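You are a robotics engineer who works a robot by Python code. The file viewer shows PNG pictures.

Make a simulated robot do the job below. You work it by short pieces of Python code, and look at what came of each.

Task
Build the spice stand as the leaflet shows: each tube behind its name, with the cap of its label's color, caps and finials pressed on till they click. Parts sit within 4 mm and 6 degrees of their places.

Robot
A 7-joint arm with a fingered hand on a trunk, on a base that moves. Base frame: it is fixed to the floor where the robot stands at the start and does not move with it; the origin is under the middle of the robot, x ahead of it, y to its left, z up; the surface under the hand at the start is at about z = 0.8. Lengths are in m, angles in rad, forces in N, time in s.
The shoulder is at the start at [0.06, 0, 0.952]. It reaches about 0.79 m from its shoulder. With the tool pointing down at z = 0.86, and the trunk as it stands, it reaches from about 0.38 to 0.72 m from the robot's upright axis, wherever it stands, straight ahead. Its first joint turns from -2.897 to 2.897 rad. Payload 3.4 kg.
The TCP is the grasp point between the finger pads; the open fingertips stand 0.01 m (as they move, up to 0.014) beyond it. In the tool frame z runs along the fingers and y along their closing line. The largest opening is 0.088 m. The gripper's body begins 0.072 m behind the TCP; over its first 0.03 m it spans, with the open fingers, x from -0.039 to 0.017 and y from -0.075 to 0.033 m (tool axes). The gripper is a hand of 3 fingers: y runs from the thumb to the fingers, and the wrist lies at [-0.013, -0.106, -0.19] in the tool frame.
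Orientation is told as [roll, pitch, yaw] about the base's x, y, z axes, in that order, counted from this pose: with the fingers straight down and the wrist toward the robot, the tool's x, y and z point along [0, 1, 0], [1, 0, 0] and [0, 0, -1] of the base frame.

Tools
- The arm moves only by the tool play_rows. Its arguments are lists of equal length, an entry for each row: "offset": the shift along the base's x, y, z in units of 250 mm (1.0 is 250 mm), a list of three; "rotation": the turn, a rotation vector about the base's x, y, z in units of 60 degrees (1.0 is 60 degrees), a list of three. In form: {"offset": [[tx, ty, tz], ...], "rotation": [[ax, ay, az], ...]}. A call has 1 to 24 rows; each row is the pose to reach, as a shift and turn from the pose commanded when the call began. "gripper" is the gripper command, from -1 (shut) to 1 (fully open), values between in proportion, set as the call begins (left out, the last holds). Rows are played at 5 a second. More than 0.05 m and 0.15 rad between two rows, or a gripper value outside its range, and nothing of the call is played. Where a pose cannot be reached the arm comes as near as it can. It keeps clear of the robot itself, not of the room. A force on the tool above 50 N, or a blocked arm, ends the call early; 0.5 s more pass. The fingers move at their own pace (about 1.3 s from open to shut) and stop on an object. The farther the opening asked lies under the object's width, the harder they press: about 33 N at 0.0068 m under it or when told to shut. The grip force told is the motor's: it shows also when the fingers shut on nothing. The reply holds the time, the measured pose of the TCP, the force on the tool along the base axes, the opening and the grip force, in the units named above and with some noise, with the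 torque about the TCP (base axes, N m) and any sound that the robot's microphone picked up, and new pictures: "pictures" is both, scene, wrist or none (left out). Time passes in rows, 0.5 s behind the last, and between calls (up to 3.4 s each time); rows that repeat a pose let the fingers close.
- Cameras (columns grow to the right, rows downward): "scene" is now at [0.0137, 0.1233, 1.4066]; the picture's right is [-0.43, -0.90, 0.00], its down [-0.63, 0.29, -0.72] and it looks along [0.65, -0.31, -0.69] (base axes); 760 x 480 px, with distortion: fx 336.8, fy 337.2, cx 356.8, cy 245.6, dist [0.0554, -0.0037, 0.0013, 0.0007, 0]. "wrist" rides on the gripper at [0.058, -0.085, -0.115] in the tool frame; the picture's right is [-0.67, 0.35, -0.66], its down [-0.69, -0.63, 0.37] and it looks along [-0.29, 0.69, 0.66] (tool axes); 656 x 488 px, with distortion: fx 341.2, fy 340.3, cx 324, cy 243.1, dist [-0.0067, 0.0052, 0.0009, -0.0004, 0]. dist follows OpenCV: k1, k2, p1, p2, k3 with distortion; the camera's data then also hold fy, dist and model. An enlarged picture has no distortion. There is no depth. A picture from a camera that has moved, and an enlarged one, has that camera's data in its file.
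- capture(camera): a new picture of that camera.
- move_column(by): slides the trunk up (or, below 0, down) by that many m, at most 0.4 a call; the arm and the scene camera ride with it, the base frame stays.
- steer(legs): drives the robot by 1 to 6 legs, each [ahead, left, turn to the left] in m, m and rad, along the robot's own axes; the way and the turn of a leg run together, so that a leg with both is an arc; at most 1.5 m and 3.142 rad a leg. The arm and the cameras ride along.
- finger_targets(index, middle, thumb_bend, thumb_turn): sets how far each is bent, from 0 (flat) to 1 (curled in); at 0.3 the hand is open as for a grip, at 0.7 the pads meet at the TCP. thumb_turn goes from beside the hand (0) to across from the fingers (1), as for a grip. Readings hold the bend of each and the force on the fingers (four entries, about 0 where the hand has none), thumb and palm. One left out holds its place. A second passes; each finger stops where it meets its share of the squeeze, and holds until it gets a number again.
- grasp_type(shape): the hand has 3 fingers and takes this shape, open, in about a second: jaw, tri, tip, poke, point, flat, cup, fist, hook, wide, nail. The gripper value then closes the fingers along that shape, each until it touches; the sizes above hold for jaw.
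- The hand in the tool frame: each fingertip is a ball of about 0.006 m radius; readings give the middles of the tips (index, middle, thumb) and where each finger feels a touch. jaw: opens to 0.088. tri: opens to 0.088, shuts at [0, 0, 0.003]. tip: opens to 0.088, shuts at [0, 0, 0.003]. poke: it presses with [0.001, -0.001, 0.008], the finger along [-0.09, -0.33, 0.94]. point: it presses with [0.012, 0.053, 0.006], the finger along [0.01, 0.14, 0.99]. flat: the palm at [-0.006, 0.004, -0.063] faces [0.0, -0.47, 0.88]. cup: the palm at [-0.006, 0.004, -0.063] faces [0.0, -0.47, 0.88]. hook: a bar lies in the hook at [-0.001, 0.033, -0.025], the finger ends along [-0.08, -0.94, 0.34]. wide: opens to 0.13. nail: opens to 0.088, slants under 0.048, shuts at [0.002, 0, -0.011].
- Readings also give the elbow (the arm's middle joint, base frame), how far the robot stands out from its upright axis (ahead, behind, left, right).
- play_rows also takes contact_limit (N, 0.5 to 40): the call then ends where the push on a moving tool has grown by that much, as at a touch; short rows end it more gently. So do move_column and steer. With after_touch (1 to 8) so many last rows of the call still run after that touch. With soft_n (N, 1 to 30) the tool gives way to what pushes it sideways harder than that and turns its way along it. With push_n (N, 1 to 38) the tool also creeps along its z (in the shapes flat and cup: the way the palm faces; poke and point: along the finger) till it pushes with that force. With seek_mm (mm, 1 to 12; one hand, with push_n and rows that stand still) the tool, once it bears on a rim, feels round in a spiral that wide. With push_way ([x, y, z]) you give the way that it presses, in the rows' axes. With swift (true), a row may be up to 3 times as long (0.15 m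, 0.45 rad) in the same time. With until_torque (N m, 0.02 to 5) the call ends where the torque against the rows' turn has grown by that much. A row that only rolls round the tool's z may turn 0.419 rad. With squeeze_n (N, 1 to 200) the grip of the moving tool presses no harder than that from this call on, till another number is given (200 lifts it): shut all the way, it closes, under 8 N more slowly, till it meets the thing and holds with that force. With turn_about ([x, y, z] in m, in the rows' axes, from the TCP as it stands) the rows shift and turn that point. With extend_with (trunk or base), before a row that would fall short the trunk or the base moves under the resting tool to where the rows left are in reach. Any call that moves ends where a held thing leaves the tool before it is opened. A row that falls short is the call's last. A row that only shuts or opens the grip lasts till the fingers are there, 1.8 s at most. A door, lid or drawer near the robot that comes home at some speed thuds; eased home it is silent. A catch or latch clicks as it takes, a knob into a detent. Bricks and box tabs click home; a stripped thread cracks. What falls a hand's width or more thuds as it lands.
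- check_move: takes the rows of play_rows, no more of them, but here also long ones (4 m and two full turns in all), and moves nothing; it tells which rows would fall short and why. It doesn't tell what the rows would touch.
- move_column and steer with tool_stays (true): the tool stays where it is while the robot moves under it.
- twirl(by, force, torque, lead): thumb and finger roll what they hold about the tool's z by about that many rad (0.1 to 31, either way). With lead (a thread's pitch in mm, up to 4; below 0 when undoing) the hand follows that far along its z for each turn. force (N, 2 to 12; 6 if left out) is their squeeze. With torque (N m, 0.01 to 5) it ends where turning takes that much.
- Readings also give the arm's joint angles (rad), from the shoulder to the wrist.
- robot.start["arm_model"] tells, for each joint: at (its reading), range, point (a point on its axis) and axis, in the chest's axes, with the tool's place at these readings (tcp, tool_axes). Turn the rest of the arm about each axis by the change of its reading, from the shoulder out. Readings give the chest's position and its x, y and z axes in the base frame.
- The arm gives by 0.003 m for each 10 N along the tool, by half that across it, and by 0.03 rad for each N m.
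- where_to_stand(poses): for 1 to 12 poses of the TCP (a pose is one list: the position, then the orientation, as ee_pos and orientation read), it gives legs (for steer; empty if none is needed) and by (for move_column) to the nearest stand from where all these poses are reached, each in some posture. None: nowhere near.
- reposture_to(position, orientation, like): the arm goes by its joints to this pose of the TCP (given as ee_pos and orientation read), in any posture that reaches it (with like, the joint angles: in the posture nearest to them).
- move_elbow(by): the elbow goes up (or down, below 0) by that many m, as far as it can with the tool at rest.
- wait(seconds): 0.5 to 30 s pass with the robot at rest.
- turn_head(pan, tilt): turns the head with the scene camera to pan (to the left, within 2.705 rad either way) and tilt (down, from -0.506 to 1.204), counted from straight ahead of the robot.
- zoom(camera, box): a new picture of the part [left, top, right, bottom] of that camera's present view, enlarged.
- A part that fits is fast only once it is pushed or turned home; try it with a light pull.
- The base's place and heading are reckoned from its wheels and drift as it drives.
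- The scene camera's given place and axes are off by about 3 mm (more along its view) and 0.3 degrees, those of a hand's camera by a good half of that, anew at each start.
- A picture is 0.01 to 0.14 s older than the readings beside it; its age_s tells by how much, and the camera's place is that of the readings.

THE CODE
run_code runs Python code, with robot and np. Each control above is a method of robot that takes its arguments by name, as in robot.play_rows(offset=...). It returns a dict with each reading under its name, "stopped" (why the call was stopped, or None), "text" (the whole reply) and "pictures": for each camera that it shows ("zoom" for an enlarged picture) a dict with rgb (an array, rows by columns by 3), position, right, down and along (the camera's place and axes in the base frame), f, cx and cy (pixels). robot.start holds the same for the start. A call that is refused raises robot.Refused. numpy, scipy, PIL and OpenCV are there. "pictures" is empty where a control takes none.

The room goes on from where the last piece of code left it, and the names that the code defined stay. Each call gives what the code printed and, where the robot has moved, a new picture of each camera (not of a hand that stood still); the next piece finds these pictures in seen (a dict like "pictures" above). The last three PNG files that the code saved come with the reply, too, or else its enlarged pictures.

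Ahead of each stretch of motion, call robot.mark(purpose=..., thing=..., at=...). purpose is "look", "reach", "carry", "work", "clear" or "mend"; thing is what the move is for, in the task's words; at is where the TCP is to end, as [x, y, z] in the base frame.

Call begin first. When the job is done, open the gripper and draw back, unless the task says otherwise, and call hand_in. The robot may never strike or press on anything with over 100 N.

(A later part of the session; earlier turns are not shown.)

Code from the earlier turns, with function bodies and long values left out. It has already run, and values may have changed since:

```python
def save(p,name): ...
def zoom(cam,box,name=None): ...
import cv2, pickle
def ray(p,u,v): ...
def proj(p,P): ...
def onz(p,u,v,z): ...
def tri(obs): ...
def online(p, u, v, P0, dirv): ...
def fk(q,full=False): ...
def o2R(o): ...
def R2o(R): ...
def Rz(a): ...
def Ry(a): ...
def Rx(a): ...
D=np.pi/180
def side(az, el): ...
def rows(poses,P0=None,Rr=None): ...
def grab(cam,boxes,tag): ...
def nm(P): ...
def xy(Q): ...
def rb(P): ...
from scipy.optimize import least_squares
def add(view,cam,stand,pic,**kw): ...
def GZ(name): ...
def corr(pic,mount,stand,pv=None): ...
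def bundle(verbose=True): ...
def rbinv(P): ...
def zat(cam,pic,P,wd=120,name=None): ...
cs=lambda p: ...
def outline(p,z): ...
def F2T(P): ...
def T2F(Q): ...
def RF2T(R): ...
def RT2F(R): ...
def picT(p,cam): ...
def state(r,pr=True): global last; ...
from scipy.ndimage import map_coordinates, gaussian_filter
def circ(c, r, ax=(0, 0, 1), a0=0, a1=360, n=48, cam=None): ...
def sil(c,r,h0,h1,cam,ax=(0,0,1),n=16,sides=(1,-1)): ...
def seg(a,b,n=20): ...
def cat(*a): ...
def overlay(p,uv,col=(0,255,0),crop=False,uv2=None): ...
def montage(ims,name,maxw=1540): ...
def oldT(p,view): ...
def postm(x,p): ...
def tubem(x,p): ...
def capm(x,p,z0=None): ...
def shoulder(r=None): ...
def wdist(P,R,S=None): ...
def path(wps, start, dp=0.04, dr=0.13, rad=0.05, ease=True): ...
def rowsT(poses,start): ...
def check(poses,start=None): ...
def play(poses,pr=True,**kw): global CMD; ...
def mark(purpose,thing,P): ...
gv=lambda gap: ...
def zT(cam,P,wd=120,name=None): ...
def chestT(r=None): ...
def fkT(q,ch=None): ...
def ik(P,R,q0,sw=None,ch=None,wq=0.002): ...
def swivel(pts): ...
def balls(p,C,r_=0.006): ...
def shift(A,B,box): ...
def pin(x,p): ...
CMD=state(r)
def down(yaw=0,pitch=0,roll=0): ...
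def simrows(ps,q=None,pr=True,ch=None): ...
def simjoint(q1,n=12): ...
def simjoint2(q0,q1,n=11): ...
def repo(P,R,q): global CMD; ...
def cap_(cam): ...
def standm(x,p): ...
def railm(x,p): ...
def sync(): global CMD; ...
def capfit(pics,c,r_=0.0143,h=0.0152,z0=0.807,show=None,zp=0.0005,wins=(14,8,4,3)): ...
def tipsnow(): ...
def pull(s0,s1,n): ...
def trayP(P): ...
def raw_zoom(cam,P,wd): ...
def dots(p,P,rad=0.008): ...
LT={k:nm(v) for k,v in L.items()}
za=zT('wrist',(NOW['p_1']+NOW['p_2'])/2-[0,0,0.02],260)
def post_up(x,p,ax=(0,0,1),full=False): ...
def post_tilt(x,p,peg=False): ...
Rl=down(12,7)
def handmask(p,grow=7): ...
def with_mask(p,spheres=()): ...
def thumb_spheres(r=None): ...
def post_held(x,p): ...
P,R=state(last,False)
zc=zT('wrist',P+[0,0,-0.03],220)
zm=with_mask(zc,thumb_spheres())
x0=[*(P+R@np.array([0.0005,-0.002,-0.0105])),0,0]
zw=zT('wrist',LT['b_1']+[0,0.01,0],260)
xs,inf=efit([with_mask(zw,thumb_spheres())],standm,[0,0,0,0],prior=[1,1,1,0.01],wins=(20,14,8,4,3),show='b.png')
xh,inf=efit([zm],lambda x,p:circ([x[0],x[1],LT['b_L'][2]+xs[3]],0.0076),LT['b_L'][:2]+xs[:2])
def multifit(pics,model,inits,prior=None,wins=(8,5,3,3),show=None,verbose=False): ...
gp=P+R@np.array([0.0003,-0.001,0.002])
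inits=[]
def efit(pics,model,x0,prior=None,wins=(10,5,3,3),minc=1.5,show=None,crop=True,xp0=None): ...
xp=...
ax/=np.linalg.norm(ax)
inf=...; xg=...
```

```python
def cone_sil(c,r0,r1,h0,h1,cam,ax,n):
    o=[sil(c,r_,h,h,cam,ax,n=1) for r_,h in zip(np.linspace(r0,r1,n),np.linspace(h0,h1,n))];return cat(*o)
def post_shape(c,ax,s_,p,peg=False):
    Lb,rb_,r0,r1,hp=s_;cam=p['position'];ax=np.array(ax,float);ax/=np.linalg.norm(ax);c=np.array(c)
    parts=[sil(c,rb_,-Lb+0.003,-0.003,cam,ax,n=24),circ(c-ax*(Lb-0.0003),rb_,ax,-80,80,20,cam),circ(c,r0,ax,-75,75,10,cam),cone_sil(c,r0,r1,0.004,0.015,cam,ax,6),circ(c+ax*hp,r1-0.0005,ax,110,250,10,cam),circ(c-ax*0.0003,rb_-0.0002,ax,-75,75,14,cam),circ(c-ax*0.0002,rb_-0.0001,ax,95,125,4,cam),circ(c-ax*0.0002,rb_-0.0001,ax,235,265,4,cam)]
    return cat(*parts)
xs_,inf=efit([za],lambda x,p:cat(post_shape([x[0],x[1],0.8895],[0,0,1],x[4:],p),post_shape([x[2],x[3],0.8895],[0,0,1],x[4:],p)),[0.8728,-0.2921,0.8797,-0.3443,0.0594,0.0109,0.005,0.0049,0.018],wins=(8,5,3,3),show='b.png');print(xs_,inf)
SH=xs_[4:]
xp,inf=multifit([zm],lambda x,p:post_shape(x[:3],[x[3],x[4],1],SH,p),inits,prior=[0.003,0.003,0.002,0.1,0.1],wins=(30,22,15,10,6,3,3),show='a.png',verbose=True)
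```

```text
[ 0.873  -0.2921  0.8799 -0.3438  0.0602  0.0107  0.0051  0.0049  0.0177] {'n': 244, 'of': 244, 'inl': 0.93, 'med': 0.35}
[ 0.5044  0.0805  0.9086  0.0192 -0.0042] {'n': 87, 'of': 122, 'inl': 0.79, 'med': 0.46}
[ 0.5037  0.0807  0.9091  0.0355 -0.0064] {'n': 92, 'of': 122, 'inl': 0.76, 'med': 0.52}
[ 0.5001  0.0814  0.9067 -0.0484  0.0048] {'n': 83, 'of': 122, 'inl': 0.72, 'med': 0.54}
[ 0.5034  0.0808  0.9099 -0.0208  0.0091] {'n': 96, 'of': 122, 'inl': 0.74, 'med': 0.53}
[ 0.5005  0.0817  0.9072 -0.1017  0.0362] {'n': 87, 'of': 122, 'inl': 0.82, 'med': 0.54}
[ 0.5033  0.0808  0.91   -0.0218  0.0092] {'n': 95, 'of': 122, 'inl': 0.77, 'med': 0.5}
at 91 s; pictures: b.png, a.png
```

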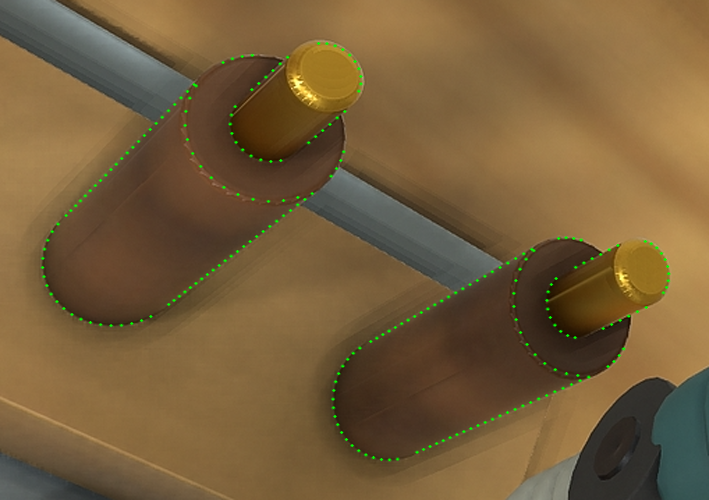

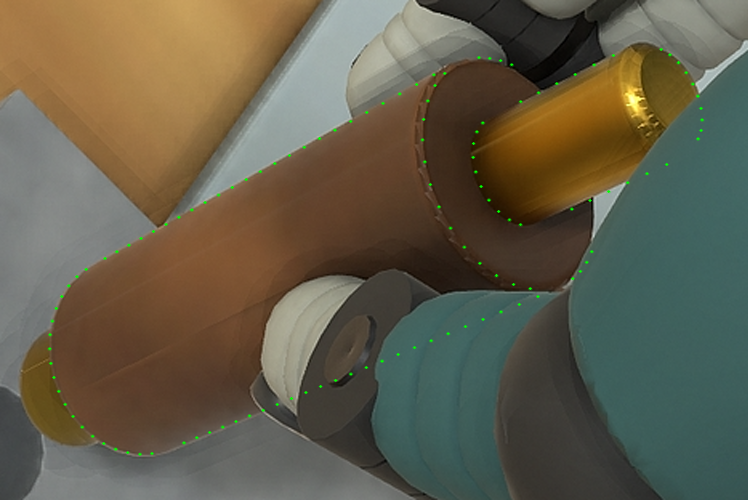

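```python
def shrink(p,k):
    q=dict(p);q['rgb']=cv2.resize(p['rgb'],None,fx=k,fy=k,interpolation=cv2.INTER_AREA);q['f']=p['f']*k;q['cx']=(p['cx']+0.5)*k-0.5;q['cy']=(p['cy']+0.5)*k-0.5
    if 'mask' in p: q['mask']=cv2.resize(p['mask'].astype(np.uint8),q['rgb'].shape[1::-1],interpolation=cv2.INTER_NEAREST)>0
    return q
zs_=shrink(zm,0.5);mod=lambda x,p:post_shape(x[:3],[x[3],x[4],1],SH,p);out=[]
for x0 in ([0.5033,0.0808,0.91,-0.0218,0.0092],[0.5005,0.0817,0.9072,-0.1017,0.0362],[0.501,0.081,0.909,-0.08,0.02]):
    x,inf=efit([zs_],mod,x0,wins=(8,6,5,4,4,4));print(x,inf,'bottom',x[:3]-0.06*np.r_[x[3:],1]/np.linalg.norm(np.r_[x[3:],1]));out.append(overlay(zm,proj(zm,mod(x,zm)[0]),crop=True))
montage(out,'a.png')
```

```text
[ 0.5046  0.0805  0.9087 -0.0142  0.0073] {'n': 98, 'of': 122, 'inl': 0.88, 'med': 0.3} bottom [0.5054 0.08   0.8487]
[ 0.502   0.0814  0.9062 -0.0879  0.0339] {'n': 94, 'of': 122, 'inl': 0.77, 'med': 0.36} bottom [0.5073 0.0793 0.8464]
[ 0.5046  0.0805  0.9087 -0.0142  0.0073] {'n': 98, 'of': 122, 'inl': 0.88, 'med': 0.3} bottom [0.5054 0.08   0.8487]
at 91 s; pictures: a.png
```

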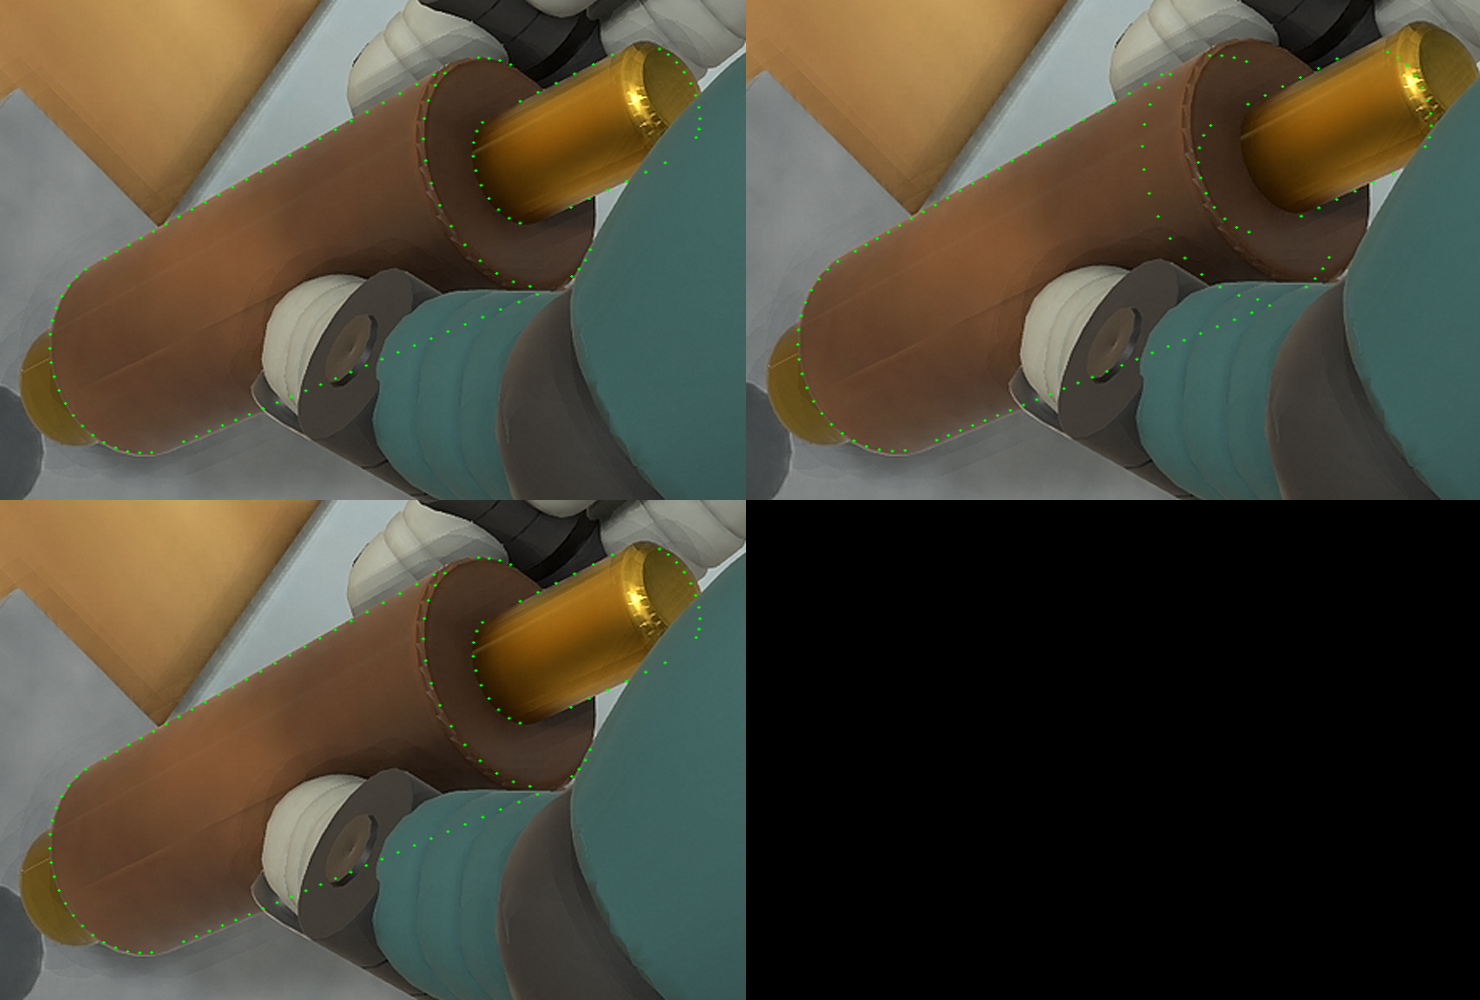

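```python
xp=np.array([0.5046,0.0805,0.9087,-0.0142,0.0073]);P,R=state(last,False)
ax=np.r_[xp[3:],1];ax/=np.linalg.norm(ax);held=(R.T@(xp[:3]-P),R.T@ax)
tip=xp[:3]-0.0732*ax;hole=np.r_[xh,0.8194]
d=hole+[0,0,0.003]-tip;print(d)
r=play(path([(CMD[0]+d,CMD[1])],CMD,dp=0.008))
def look_post(hk,show='a.png'):
    P,R=state(last,False);z_=zT('wrist',P+[0,0,-0.03],240);zm=with_mask(z_,thumb_spheres());zs_=shrink(zm,0.55)
    a0=R@held[1];x0=[*(P+R@held[0]),a0[0]/a0[2],a0[1]/a0[2]]
    mod=lambda x,p:post_shape(x[:3],[x[3],x[4],1],SH,p)
    x,inf=efit([zs_],mod,x0,wins=(8,6,5,4,4),prior=[0.01,0.01,0.0005,1,1]);ax=np.r_[x[3:],1];ax/=np.linalg.norm(ax)
    zw=with_mask(zT('wrist',LT[hk]+[0,0.0,0],300),thumb_spheres()+[(x[:3]-ax*h,0.0125) for h in np.arange(0,0.06,0.008)]+[(x[:3]-ax*0.068,0.0085)])
    xs,inf2=efit([zw],standm,[0.001,-0.001,0.003,0],prior=[1,1,0.01,0.0002],wins=(14,8,4,3))
    hole=LT['b_4']+Rz(xs[2])@(LT[hk]-LT['b_4'])+[xs[0],xs[1],xs[3]];tip=x[:3]-0.0732*ax
    print('post',x,inf,'stand',xs,inf2);print('tip',tip,'hole',hole,'hole-tip mm',((hole-tip)*1000).round(1))
    montage([overlay(zm,np.r_[proj(zm,mod(x,zm)[0]),proj(zm,circ(tip,0.0069,ax,n=24)[0])],uv2=proj(zm,circ(hole,0.0076,n=24)[0]),crop=True)],show)
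    return x,tip,hole
xp,tip,hole=look_post('b_L')
```

```text
[-0.0036 -0.0013 -0.0131]
t 91.9 TCP [0.5003 0.0766 0.8866] rpy [-0.3 -7.  11.9] F [-0.1, 1.3, -0.2] M [0.02, 0.0, -0.01] gap 0.0149 grip 15.3 stopped None
  q [-0.642, 0.48, 0.548, 1.812, -1.307, 0.834, 1.784] elbow [ 0.3   -0.219  1.221] chest [ 0.1326 -0.3216  1.0025] hd -0.08
   {'touch': [[0.0063, 0.0098, 0.0028], [-0.0048, 0.0097, 0.0025], [0.0008, -0.01, 0.0025]], "joints allow a turn about the tool's z of": [1.745, -2.967]}
  off cmd mm [ 2.4 -1.6  0.3] deg [-0.32 -0.12 -0.17]
post [ 0.5036  0.0796  0.897  -0.0131  0.009 ] {'n': 100, 'of': 122, 'inl': 0.91, 'med': 0.33} stand [0.0025 0.0004 0.0026 0.0001] {'n': 56, 'of': 216, 'inl': 0.98, 'med': 0.16}
tip [0.5046 0.0789 0.8238] hole [0.5035 0.0799 0.8198] hole-tip mm [-1.1  1.  -4. ]
at 92 s; pictures: scene, wrist, a.png
```

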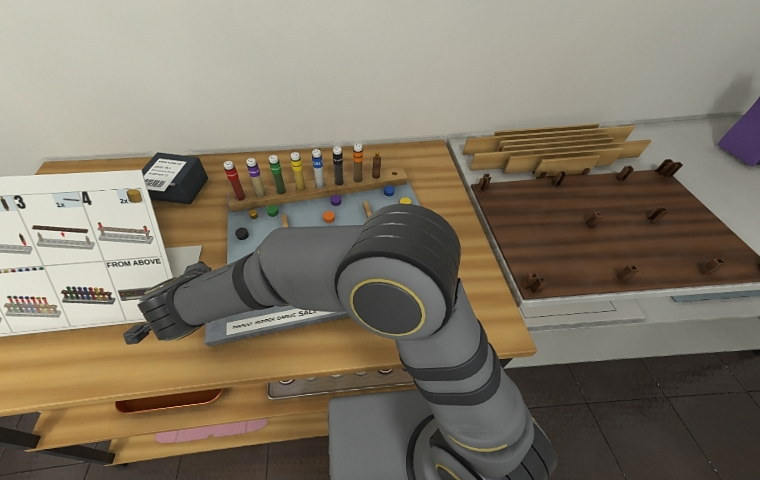

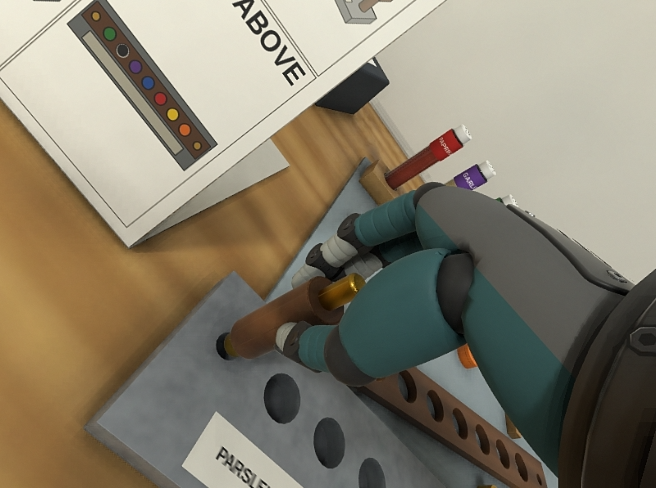

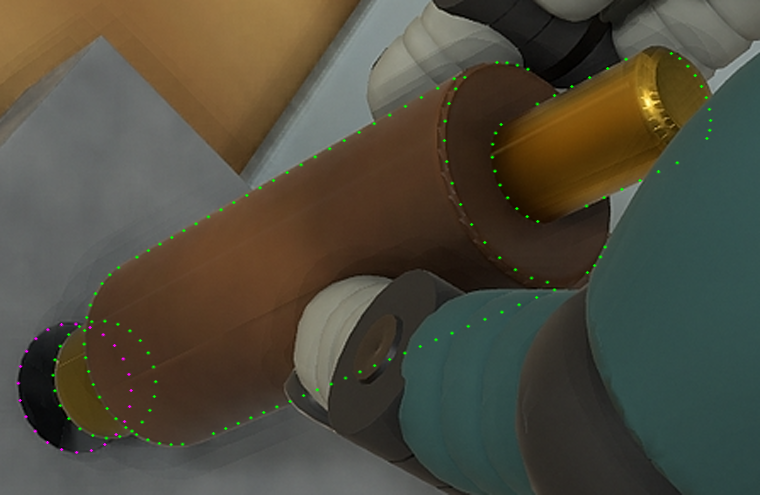

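```python
d=hole-tip;Pa_=CMD[0]+[d[0],d[1],-0.001]
mark('work','post',Pa_+[0,0,-0.017])
ps=[(Pa_,CMD[1])]+path([(Pa_+[0,0,-0.022],CMD[1])],(Pa_,CMD[1]),dp=0.002,ease=False)
r=play(ps,contact_limit=6);print(r['text'].split('\n')[0:3])
xp,tip,hole=look_post('b_L')
```

```text
t 94.9 TCP [0.499  0.0794 0.869 ] rpy [-0.2 -7.  11.9] F [-0.4, -0.4, 0.7] M [-0.01, 0.01, 0.03] gap 0.0152 grip 14.8 stopped stopped in row 12: the force on the tool changed by as much as was asked; the commanded pose now lies on the row's line, as far along as the tool got
  q [-0.663, 0.515, 0.525, 1.82, -1.356, 0.822, 1.841] elbow [ 0.305 -0.215  1.215] chest [ 0.1325 -0.3217  1.0025] hd -0.07
   {'touch': [[0.0061, 0.0113, 0.0028], [-0.0053, 0.0099, 0.0027], [0.0007, -0.0094, 0.003]], "joints allow a turn about the tool's z of": [1.745, -0.698], 'stopped in row 12': "the force on the tool changed by as much as was asked; the commanded pose now lies on the row's line, as far along as the tool got"}
  off cmd mm [0. 0. 0.] deg [0. 0. 0.]
['t: 94.9', 'ee_pos: [0.4899, 0.1291, 0.869]', 'orientation: [-0.004, -0.123, 0.309]']
post [ 0.5014  0.0804  0.8791 -0.024   0.0345] {'n': 92, 'of': 122, 'inl': 0.65, 'med': 0.65} stand [ 0.0023 -0.0015  0.0064  0.0001] {'n': 33, 'of': 216, 'inl': 1.0, 'med': 0.28}
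tip [0.5032 0.0779 0.8059] hole [0.5027 0.0779 0.8198] hole-tip mm [-0.5  0.  13.9]
at 95 s; pictures: scene, wrist, a.png
```

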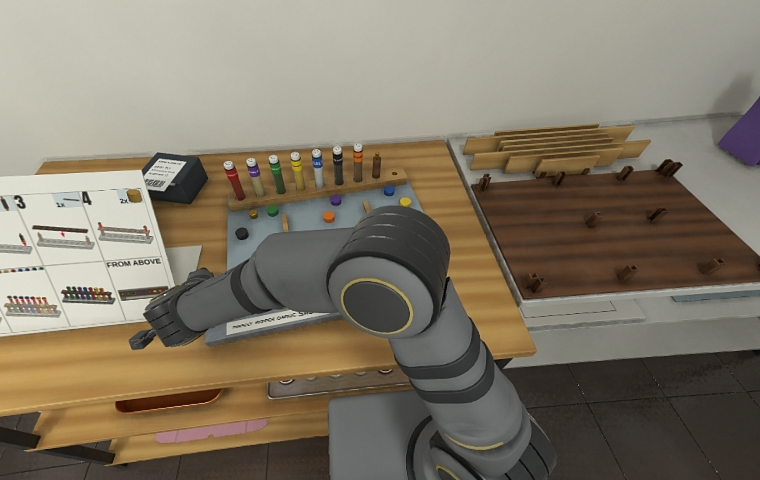

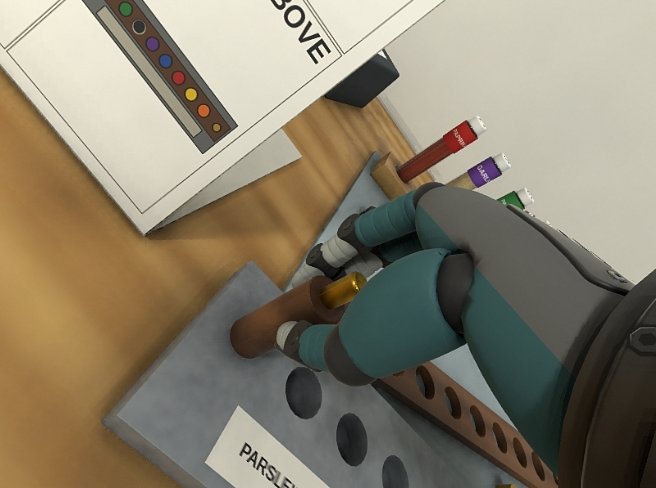

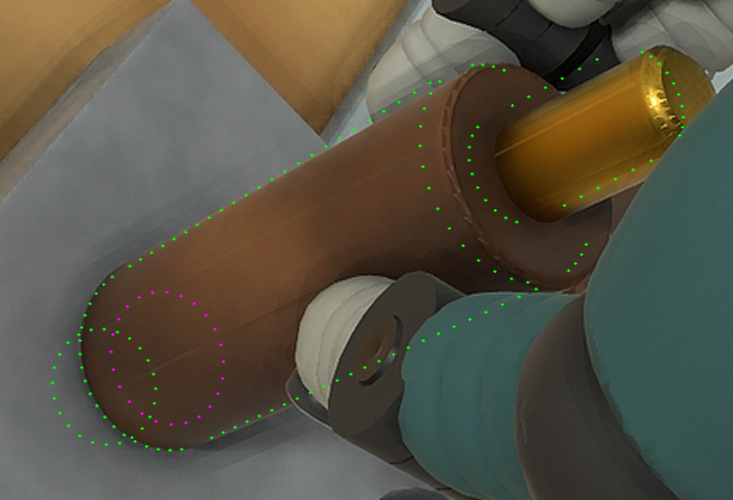

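```python
r=play([CMD]*4,push_n=12,push_way=[0,0,-1]);print(r['text'])
```

```text
t 95.8 TCP [0.4982 0.0789 0.8684] rpy [-0.1 -7.1 11.7] F [-0.5, -0.3, 10.7] M [-0.03, 0.0, 0.02] gap 0.0158 grip 15.0 stopped None
  q [-0.668, 0.518, 0.522, 1.822, -1.367, 0.82, 1.857] elbow [ 0.306 -0.214  1.212] chest [ 0.1332 -0.3211  1.0024] hd -0.08
   {'mean force': [0.39, -0.24, 7.24], 'touch': [[0.0062, 0.0112, 0.0036], [-0.0049, 0.0111, 0.0015], [0.0013, -0.0091, 0.0024]], "joints allow a turn about the tool's z of": [1.745, -0.698]}
  off cmd mm [0. 0. 0.] deg [0. 0. 0.]
t: 95.8
ee_pos: [0.4891, 0.1286, 0.8684]
orientation: [-0.002, -0.124, 0.306]
force: [-0.5, -0.3, 10.7]
mean force: [0.39, -0.24, 7.24]
moment: [-0.03, 0.0, 0.02]
finger_gap: 0.0158
finger_force: 15.0
shape: tri
bend: [0.63, 0.64, 0.63, 1.0]
finger forces: [9.1, 9.1, 0.0, 0.0, 15.2, 0.0]
fingertips: [[0.0073, 0.0146, 0.0028], [-0.0067, 0.0142, 0.0036], [0.0001, -0.0131, 0.002]]
touch: [[0.0062, 0.0112, 0.0036], [-0.0049, 0.0111, 0.0015], [0.0013, -0.0091, 0.0024]]
joint angles: [-0.668, 0.518, 0.522, 1.822, -1.367, 0.82, 1.857]
elbow: [0.3272, -0.1821, 1.2121]
joints allow a turn about the tool's z of: [1.745, -0.698]
trunk travel left (down, up): [-0.476, 0.114]
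robot x, y, heading: [0.1685, -0.31, 0.104]
stands out: [0.409, 0.256, 0.452, 0.27]
chest position: [0.1666, -0.3064, 1.0024]
chest axes: [[0.995, 0.1002, 0.001], [-0.1002, 0.995, -0.0005], [-0.001, 0.0004, 1.0]]
head pan, tilt: [-0.099, 0.899]
at 96 s; pictures: scene, wrist
```

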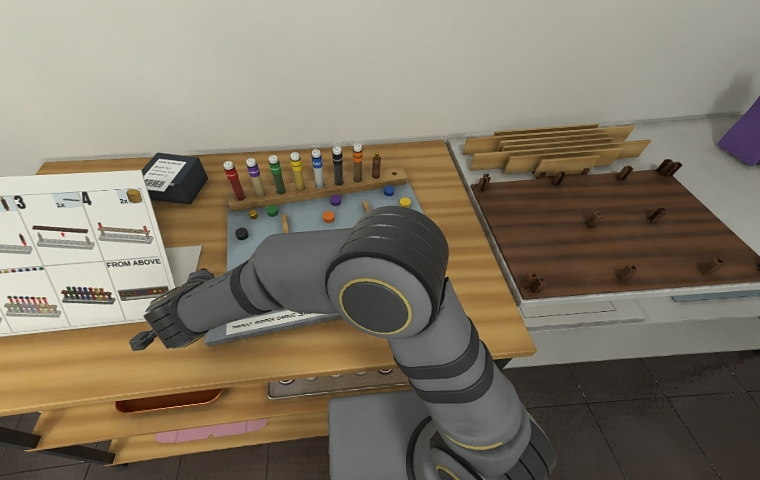

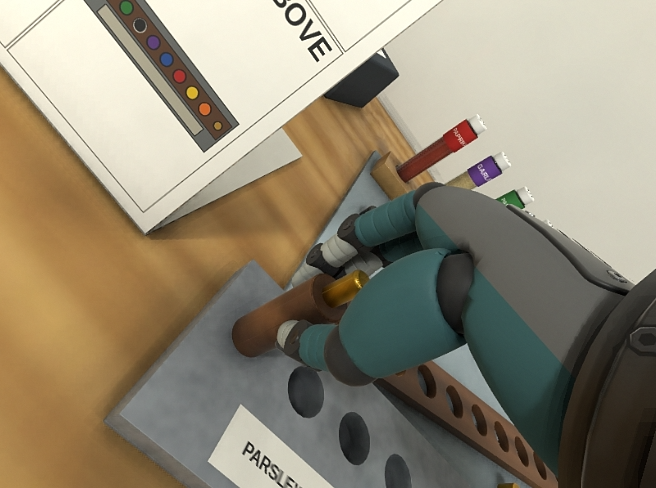

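```python
def resync():
    global CMD
    tp=tipsnow();P=(tp-np.array(last['fingertips'])@CMD[1].T).mean(0);print('resync mm',((P-CMD[0])*1000).round(1));CMD=(P,CMD[1])
CMD=(CMD[0],Rl);resync()
c1=np.array([0.8730,-0.2925,0.8895]);Rp=down(3,7);Pg=c1-[0,0,0.011]-Rp@np.array([0,0,0.003]);print(wdist(Pg+[0,0,0.05],Rp))
mark('clear','post',CMD[0]+[0,0,0.06])
r=play([(CMD[0]+[0,0,0.002],CMD[1])]*2,gripper=gv(0.045),pr=False)
ps=path([(CMD[0]+[0,0,0.07],CMD[1]),(np.array([0.80,-0.28,0.95]),Rp),(Pg+[0,0,0.06],Rp),(Pg+[0,0,0.04],Rp)],CMD,rad=0.035)
print(len(ps));o=simrows(ps,pr=False);print(o[-1].round(2));t=check(ps)
if 'every' in t:
    mark('reach','post',Pg);r=play(ps)
    za=zT('wrist',c1-[0,0,0.02],260)
    x,inf=efit([shrink(with_mask(za,thumb_spheres()),0.6)],lambda x,p:post_shape(x,[0,0,1],SH,p),c1,prior=[1,1,0.0003],wins=(20,14,8,4,4),show='a.png');print(x,inf)
```

```text
resync mm [-0.4 -1.1 -5.9]
0.5614803106368011
18
[ 0.2   1.08  0.62  0.7  -0.68  0.71  0.2 ]
check: every row is in reach
t 101.9 TCP [ 0.8736 -0.2917  0.9221] rpy [-0.3 -7.1  2.9] F [-0.1, 0.2, 0.1] M [0.0, 0.01, 0.02] gap 0.0436 grip 0.0 stopped None
  q [0.188, 1.068, 0.578, 0.71, -0.644, 0.696, 0.197] elbow [ 0.436 -0.349  1.102] chest [ 0.1343 -0.3211  1.0026] hd -0.07
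   {"joints allow a turn about the tool's z of": [0.524, -0.349]}
  off cmd mm [1.  0.8 0.6] deg [-0.28 -0.12 -0.1 ]
[ 0.8728 -0.2916  0.8897] {'n': 117, 'of': 122, 'inl': 0.9, 'med': 0.32}
at 102 s; pictures: scene, wrist, a.png
```

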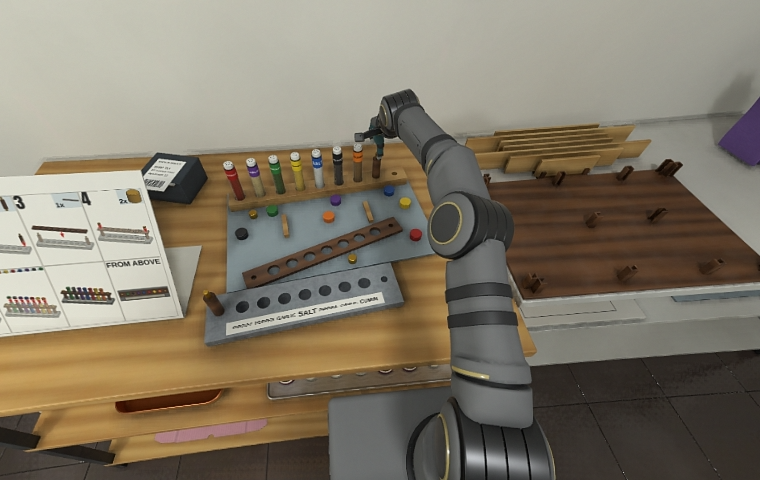

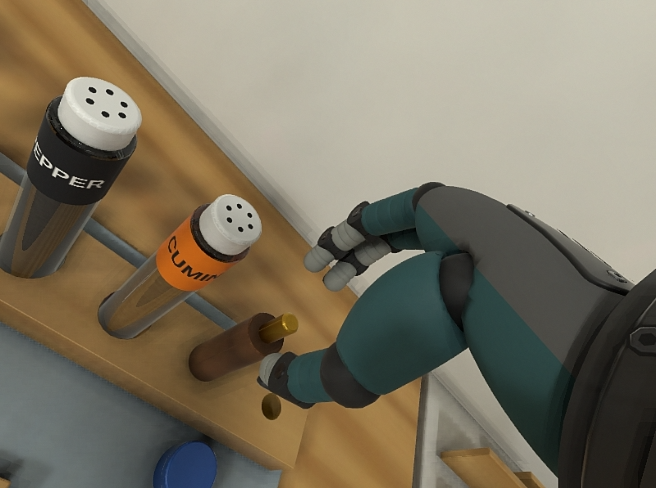

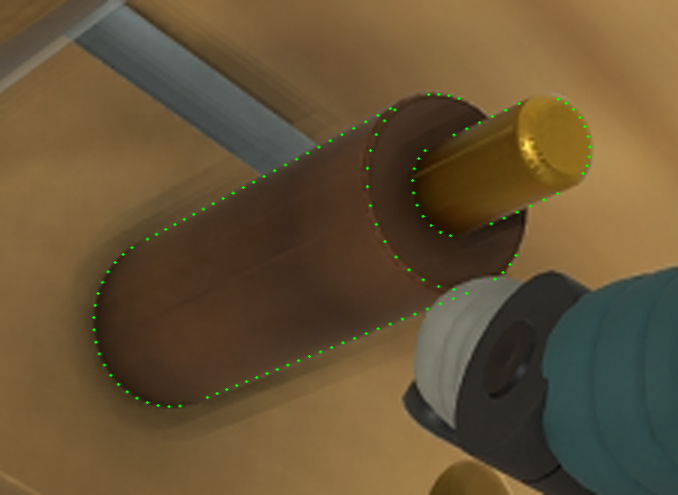

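```python
GC=np.array([0.0006,0.0015,0.0025])
P,R=state(last,False);d=(x-[0,0,0.012])-(P+R@GC);print(d);Pg=CMD[0]+d
r=play(path([(Pg+[0,0,0.02],Rp),(Pg,Rp)],CMD,dp=0.014))
zg=F2T(r['ee_pos'])[2]
r=play([CMD]*6,gripper=-1,squeeze_n=15);print(r['fingertips'],r['finger forces'])
Pr=LT['b_R'];Rr=down(-22,7);Phov=np.array([Pr[0],Pr[1],0.8197+(CMD[0][2]-0.8300)+0.0132+0.010])-np.r_[(Rr@[0.001,0.003,0])[:2],0]
P0=CMD[0]
ps=path([(P0+[0,0,0.04],Rp)],CMD,dp=0.012)[:-1]
ps+=path([(P0+[-0.06,0.0,0.05],Rp),(Phov+[0.01,0,0.03],Rr),(Phov,Rr)],ps[-1],rad=0.05)
print(len(ps),wdist(Phov,Rr));o=simrows(ps+[(Phov-[0,0,0.023],Rr)],pr=False);print(np.array(o)[::3].round(2),o[-1].round(2),swivel(fkT(o[-1])[2])/D);t=check(ps+[(Phov-[0,0,0.023],Rr)])
```

```text
[-0.0026 -0.0006 -0.0421]
t 103.2 TCP [ 0.8706 -0.2928  0.8805] rpy [-0.3 -7.1  2.9] F [0.0, 0.9, -0.1] M [0.01, -0.01, -0.01] gap 0.0436 grip 0.0 stopped None
  q [0.201, 1.082, 0.532, 0.819, -0.66, 0.578, 0.248] elbow [ 0.437 -0.354  1.098] chest [ 0.1344 -0.3212  1.0026] hd -0.08
   {"joints allow a turn about the tool's z of": [0.698, -0.349]}
  off cmd mm [0.5 0.4 1.1] deg [-0.28 -0.12 -0.1 ]
t 105.8 TCP [ 0.8715 -0.2923  0.8792] rpy [-0.2 -7.   2.9] F [-1.1, -0.1, -1.3] M [0.01, 0.04, 0.02] gap 0.0153 grip 11.4 stopped None
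  q [0.201, 1.084, 0.532, 0.815, -0.66, 0.578, 0.25] elbow [ 0.434 -0.352  1.099] chest [ 0.1344 -0.3212  1.0026] hd -0.08
   {'mean force': [-0.16, 0.05, 0.24], 'touch': [[0.0061, 0.0073, 0.003], [-0.0058, 0.0102, 0.0017], [0.0, -0.0113, 0.0012]], "joints allow a turn about the tool's z of": [0.698, -0.349]}
  off cmd mm [ 1.5  0.9 -0.2] deg [-0.17  0.   -0.08]
[[0.0081, 0.0108, 0.0026], [-0.0081, 0.0137, 0.0035], [0.0001, -0.0152, 0.0018]] [5.5, 4.5, 0.0, 0.0, 10.3, 0.0]
15 0.2485010717131353
[[ 0.21  1.07  0.54  0.83 -0.65  0.58  0.24]
 [ 0.21  1.04  0.57  0.77 -0.64  0.66  0.21]
 [ 0.3   0.59  0.46  1.48 -0.65  0.41  0.51]
 [ 0.07  0.16  0.25  2.03 -0.95  0.34  1.15]
 [-0.   -0.18  0.35  2.44 -1.06  0.5   1.61]
 [ 0.02 -0.07  0.41  2.52 -1.42  0.49  2.02]] [ 0.02 -0.07  0.41  2.52 -1.42  0.49  2.02] 1.5762579855711245
check: every row is in reach
at 106 s; pictures: scene, wrist
```

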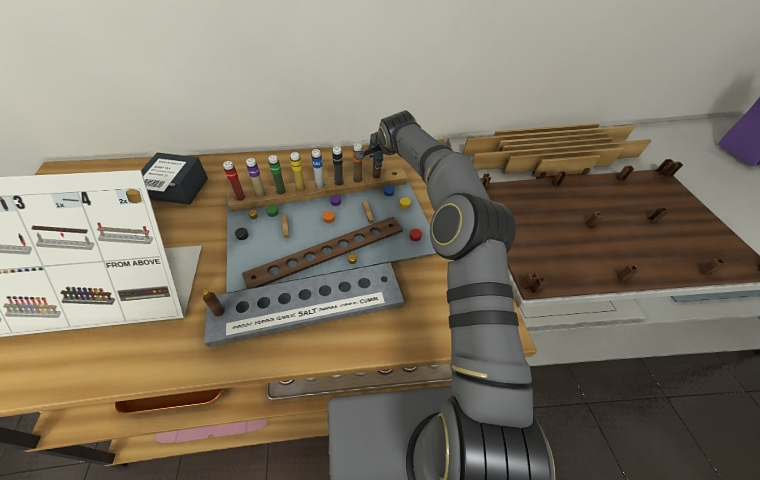

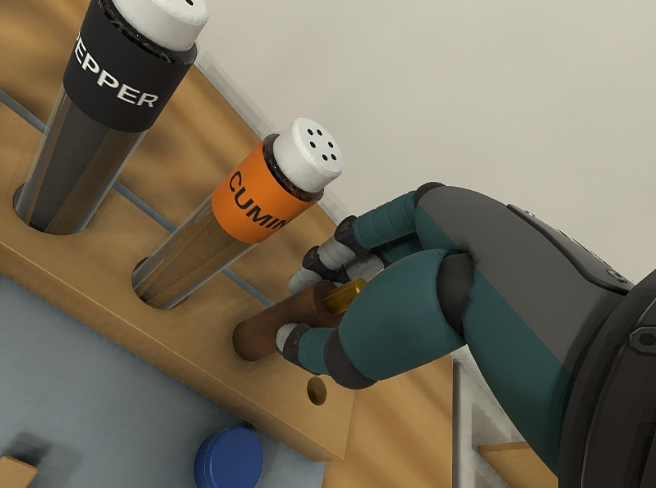

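```python
Rr=down(-36,7);Phov=np.array([Pr[0],Pr[1],0.8197+(CMD[0][2]-0.8300)+0.0132+0.008])-np.r_[(Rr@[0.001,0.003,0])[:2],0]
ps=path([(P0+[0,0,0.04],Rp)],CMD,dp=0.012)[:-1]
ps+=path([(P0+[-0.06,0.0,0.05],Rp),(Phov+[0.01,0,0.03],Rr),(Phov,Rr)],ps[-1],rad=0.05)
o=simrows(ps+[(Phov-[0,0,0.023],Rr)],pr=False);print(o[-1].round(2));t=check(ps+[(Phov-[0,0,0.023],Rr)])
def look_post(hk,show='a.png',first=False):
    global held
    P,R=state(last,False);z_=zT('wrist',P+[0,0,-0.03],240);zm=with_mask(z_,thumb_spheres());zs_=shrink(zm,0.55)
    a0=R@held[1];x0=np.array([*(P+R@held[0]),a0[0]/a0[2],a0[1]/a0[2]])
    mod=lambda x,p:post_shape(x[:3],[x[3],x[4],1],SH,p)
    ini=[x0+[a,b,0,a/0.03,b/0.03] for a in (-0.0012,0,0.0012) for b in (-0.0012,0,0.0012)] if first else [x0]
    best=None
    for i_ in ini:
        x,inf=efit([zs_],mod,i_,wins=(12,8,6,5,4,4),prior=[0.01,0.01,0.0005,1,1],xp0=x0)
        if best is None or inf['n']*inf['inl']>best[1]['n']*best[1]['inl']: best=(x,inf)
    x,inf=best;ax=np.r_[x[3:],1];ax/=np.linalg.norm(ax);held=(R.T@(x[:3]-P),R.T@ax)
    zw=with_mask(zT('wrist',LT[hk],330),thumb_spheres()+[(x[:3]-ax*h,0.0125) for h in np.arange(0,0.06,0.008)]+[(x[:3]-ax*0.068,0.0085)])
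    xs,inf2=efit([zw],standm,[0.002,-0.0005,0.003,0],prior=[1,1,0.004,0.0002],wins=(14,8,4,3))
    hole=LT['b_4']+Rz(xs[2])@(LT[hk]-LT['b_4'])+[xs[0],xs[1],xs[3]];tip=x[:3]-0.0732*ax
    print('post',x,inf,'stand',xs,inf2);print('tip',tip,'hole',hole,'hole-tip mm',((hole-tip)*1000).round(1))
    montage([overlay(zm,np.r_[proj(zm,mod(x,zm)[0]),proj(zm,circ(tip,0.0069,ax,n=24)[0])],uv2=proj(zm,circ(hole,0.0076,n=24)[0]),crop=True)],show)
    return x,tip,hole
if 'every' in t:
    mark('carry','post',Phov-[0,0,0.021]);r=play(ps);print(r['fingertips'],r['finger forces'])
    held=(np.array([0.0008,0.004,-0.0100]),held[1]);xp,tip,hole=look_post('b_R',first=True)
```

```text
[-0.15  0.03  0.33  2.43 -1.25  0.72  2.11]
check: every row is in reach
t 110.0 TCP [ 0.5419 -0.2645  0.8906] rpy [ -0.2  -7.  -36. ] F [0.1, -0.6, -1.2] M [-0.02, 0.02, 0.0] gap 0.0144 grip 15.1 stopped None
  q [-0.232, -0.035, 0.241, 2.403, -1.14, 0.74, 1.972] elbow [ 0.216 -0.307  1.266] chest [ 0.133  -0.3216  1.003 ] hd -0.08
   {'touch': [[0.0049, 0.0083, 0.0023], [-0.0077, 0.0098, 0.0025], [-0.0008, -0.0101, 0.0019]], "joints allow a turn about the tool's z of": [2.967, -0.698]}
  off cmd mm [1.4 1.5 0.3] deg [-0.18  0.14  0.01]
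[[0.0072, 0.0108, 0.0036], [-0.0081, 0.0137, 0.0035], [-0.0003, -0.014, 0.0021]] [7.4, 7.8, 0.0, 0.1, 13.2, 0.1]
post [ 0.5433 -0.2684  0.9018  0.0176  0.0003] {'n': 92, 'of': 122, 'inl': 0.73, 'med': 0.43} stand [ 0.0012 -0.0023  0.0006  0.0002] {'n': 43, 'of': 216, 'inl': 1.0, 'med': 0.27}
tip [ 0.542  -0.2684  0.8286] hole [ 0.5448 -0.2692  0.8199] hole-tip mm [ 2.8 -0.8 -8.7]
at 110 s; pictures: scene, wrist, a.png
```

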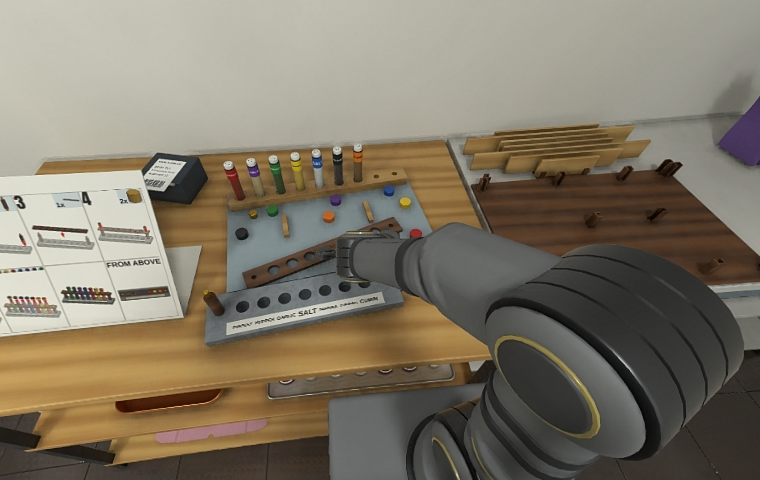

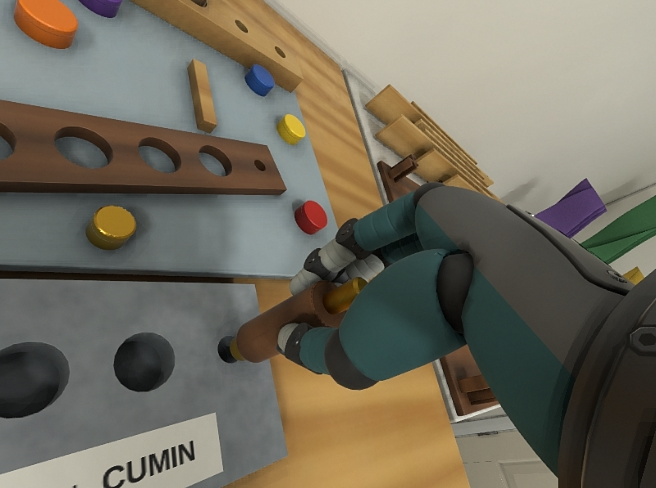

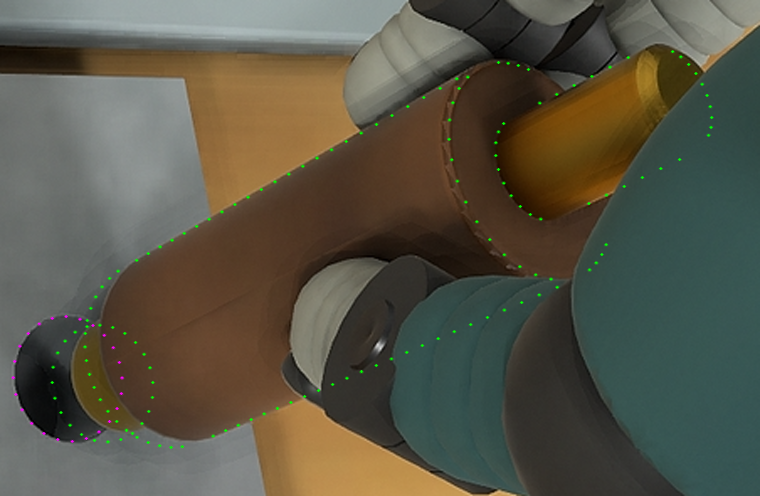

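```python
def look_post(hk,zb,show='a.png',wide=True):
    # zb: height of the body's lower end, known from the grasp
    global held
    P,R=state(last,False);z_=zT('wrist',P+[0,0,-0.03],240);zm=with_mask(z_,thumb_spheres());zs_=shrink(zm,0.55)
    top0=P+R@held[0];bot0=top0-0.0602*(R@held[1])
    def geo(x):
        b=np.array([x[2],x[3],zb+x[4]]);t=np.array([x[0],x[1],zb+x[4]+0.06]);ax=(t-b)/np.linalg.norm(t-b);return b+0.0602*ax,ax,b
    def mod(x,p):
        c,ax,b=geo(x);return cat(post_shape(c,ax,SH,p),circ(b-0.0130*ax,0.0069,ax,-65,65,16,p['position']))
    x0=np.r_[top0[:2],bot0[:2],0];best=None;v=(bot0-zm['position'])[:2];v/=np.linalg.norm(v)
    for a in ((-0.003,-0.0015,0,0.0015,0.003) if wide else (0,)):
        for b in ((-0.0015,0,0.0015) if wide else (0,)):
            x,inf=efit([zs_],mod,x0+np.r_[b*v,a*v,0],wins=(10,7,5,4,4),prior=[0.01,0.01,0.01,0.01,0.0004],xp0=x0)
            if best is None or inf['n']*inf['inl']>best[1]['n']*best[1]['inl']: best=(x,inf)
    x,inf=best;c,ax,b=geo(x);held=(R.T@(c-P),R.T@ax)
    zw=with_mask(zT('wrist',LT[hk],330),thumb_spheres()+[(c-ax*h,0.0125) for h in np.arange(0,0.06,0.008)]+[(c-ax*0.068,0.0085)])
    xs,inf2=efit([zw],standm,[0.002,-0.001,0.002,0],prior=[1,1,0.004,0.0002],wins=(14,8,4,3))
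    hole=LT['b_4']+Rz(xs[2])@(LT[hk]-LT['b_4'])+[xs[0],xs[1],xs[3]];tip=c-0.0732*ax
    print('post',x,inf,'tilt',(ax[:2]/D).round(1),'stand',xs,inf2);print('tip',tip,'hole',hole,'hole-tip mm',((hole-tip)*1000).round(1))
    montage([overlay(zm,proj(zm,mod(x,zm)[0]),uv2=proj(zm,circ(hole,0.0076,n=24)[0]),crop=True)],show)
    return ax,tip,hole
ax,tip,hole=look_post('b_R',0.8412)
```

```text
post [ 0.5433 -0.2683  0.5432 -0.2704  0.0007] {'n': 106, 'of': 138, 'inl': 0.8, 'med': 0.42} tilt [0.1 2. ] stand [ 0.0013 -0.0023  0.0004  0.0002] {'n': 45, 'of': 216, 'inl': 0.98, 'med': 0.27}
tip [ 0.5431 -0.2709  0.8289] hole [ 0.5448 -0.2692  0.8199] hole-tip mm [ 1.7  1.7 -8.9]
at 110 s; pictures: a.png
```

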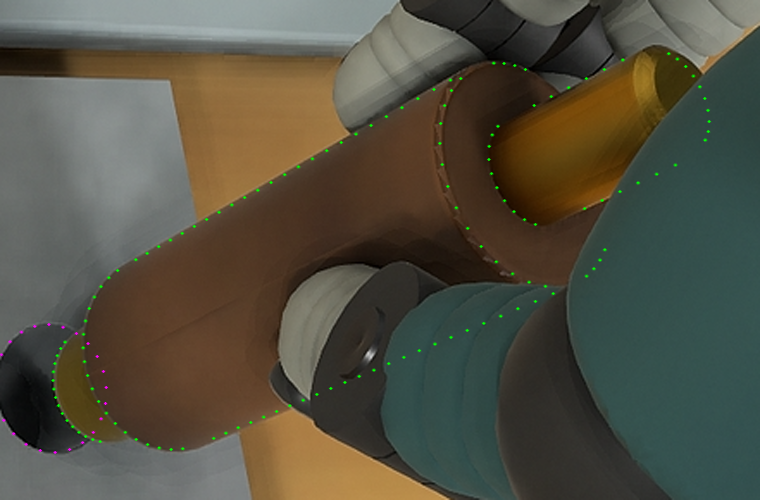

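```python
d=hole+[0,0,0.003]-tip;zb_=0.8412+d[2]
r=play(path([(CMD[0]+d,CMD[1])],CMD,dp=0.008))
ax,tip,hole=look_post('b_R',zb_+0.0005,wide=False)
```

```text
t 111.0 TCP [ 0.543  -0.2631  0.8853] rpy [ -0.1  -7.  -36. ] F [0.6, -0.5, -1.2] M [0.0, -0.01, 0.04] gap 0.0144 grip 14.5 stopped None
  q [-0.234, -0.014, 0.243, 2.403, -1.166, 0.737, 2.005] elbow [ 0.222 -0.305  1.266] chest [ 0.133  -0.3216  1.003 ] hd -0.08
   {'touch': [[0.0057, 0.008, 0.0027], [-0.0069, 0.0101, 0.002], [-0.0014, -0.0104, 0.0017]], "joints allow a turn about the tool's z of": [2.967, -0.698]}
  off cmd mm [0.9 1.2 1. ] deg [-0.09  0.07  0.02]
post [ 0.5439 -0.267   0.5438 -0.2693  0.0004] {'n': 106, 'of': 138, 'inl': 0.87, 'med': 0.3} tilt [0.1 2.2] stand [ 0.0008 -0.0023  0.0003 -0.0001] {'n': 41, 'of': 216, 'inl': 1.0, 'med': 0.2}
tip [ 0.5438 -0.2698  0.8232] hole [ 0.5444 -0.2692  0.8196] hole-tip mm [ 0.6  0.7 -3.6]
at 111 s; pictures: scene, wrist, a.png
```

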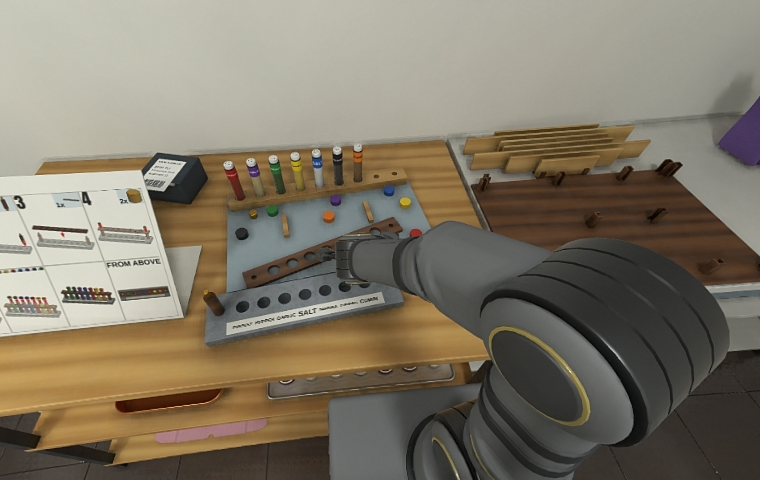

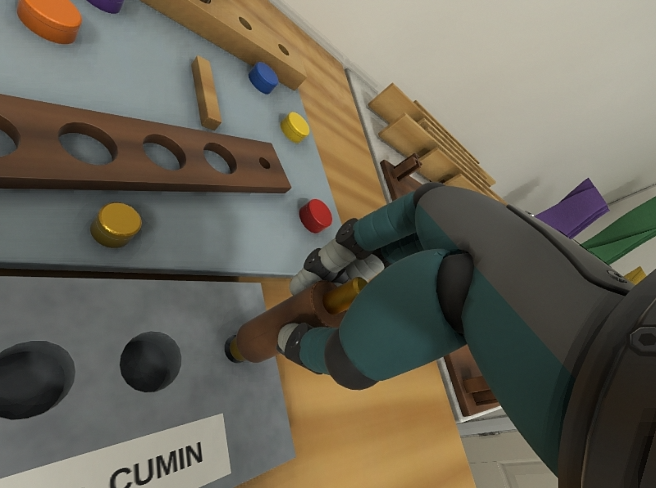

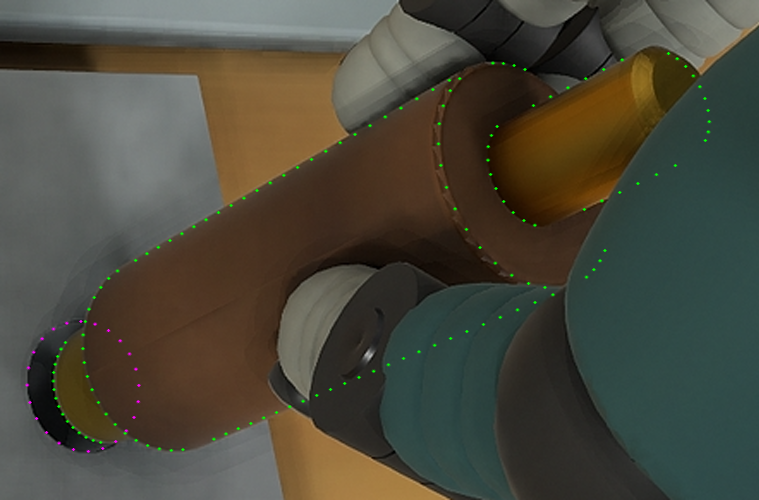

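```python
d=hole-tip;Pa_=CMD[0]+[d[0],d[1],-0.001]
mark('work','post',Pa_+[0,0,-0.016])
ps=[(Pa_,CMD[1])]+[(Pa_+[0,-0.001*min(max(h-0.005,0)/0.01,1),-h],CMD[1]) for h in np.arange(0.002,0.0235,0.002)]
r=play(ps,contact_limit=10);print('body bottom z',F2T(r['ee_pos'])[2]-0.0494)
zT('wrist',LT['b_R']+[0,0,0.02],240,'a.png');
```

```text
t 114.1 TCP [ 0.5435 -0.2637  0.8688] rpy [ -0.1  -7.  -36. ] F [-0.9, -0.3, 2.0] M [0.03, 0.03, 0.01] gap 0.0142 grip 14.7 stopped stopped in row 12: the force on the tool changed by as much as was asked; the commanded pose now lies on the row's line, as far along as the tool got
  q [-0.234, 0.042, 0.243, 2.412, -1.244, 0.723, 2.1] elbow [ 0.235 -0.302  1.262] chest [ 0.1329 -0.3217  1.0029] hd -0.07
   {'touch': [[0.004, 0.0079, 0.0027], [-0.0065, 0.0098, 0.0026], [0.0003, -0.0112, 0.0029]], "joints allow a turn about the tool's z of": [2.967, -0.698], 'stopped in row 12': "the force on the tool changed by as much as was asked; the commanded pose now lies on the row's line, as far along as the tool got"}
  off cmd mm [0. 0. 0.] deg [0. 0. 0.]
body bottom z 0.8194
at 114 s; pictures: scene, wrist, a.png
```

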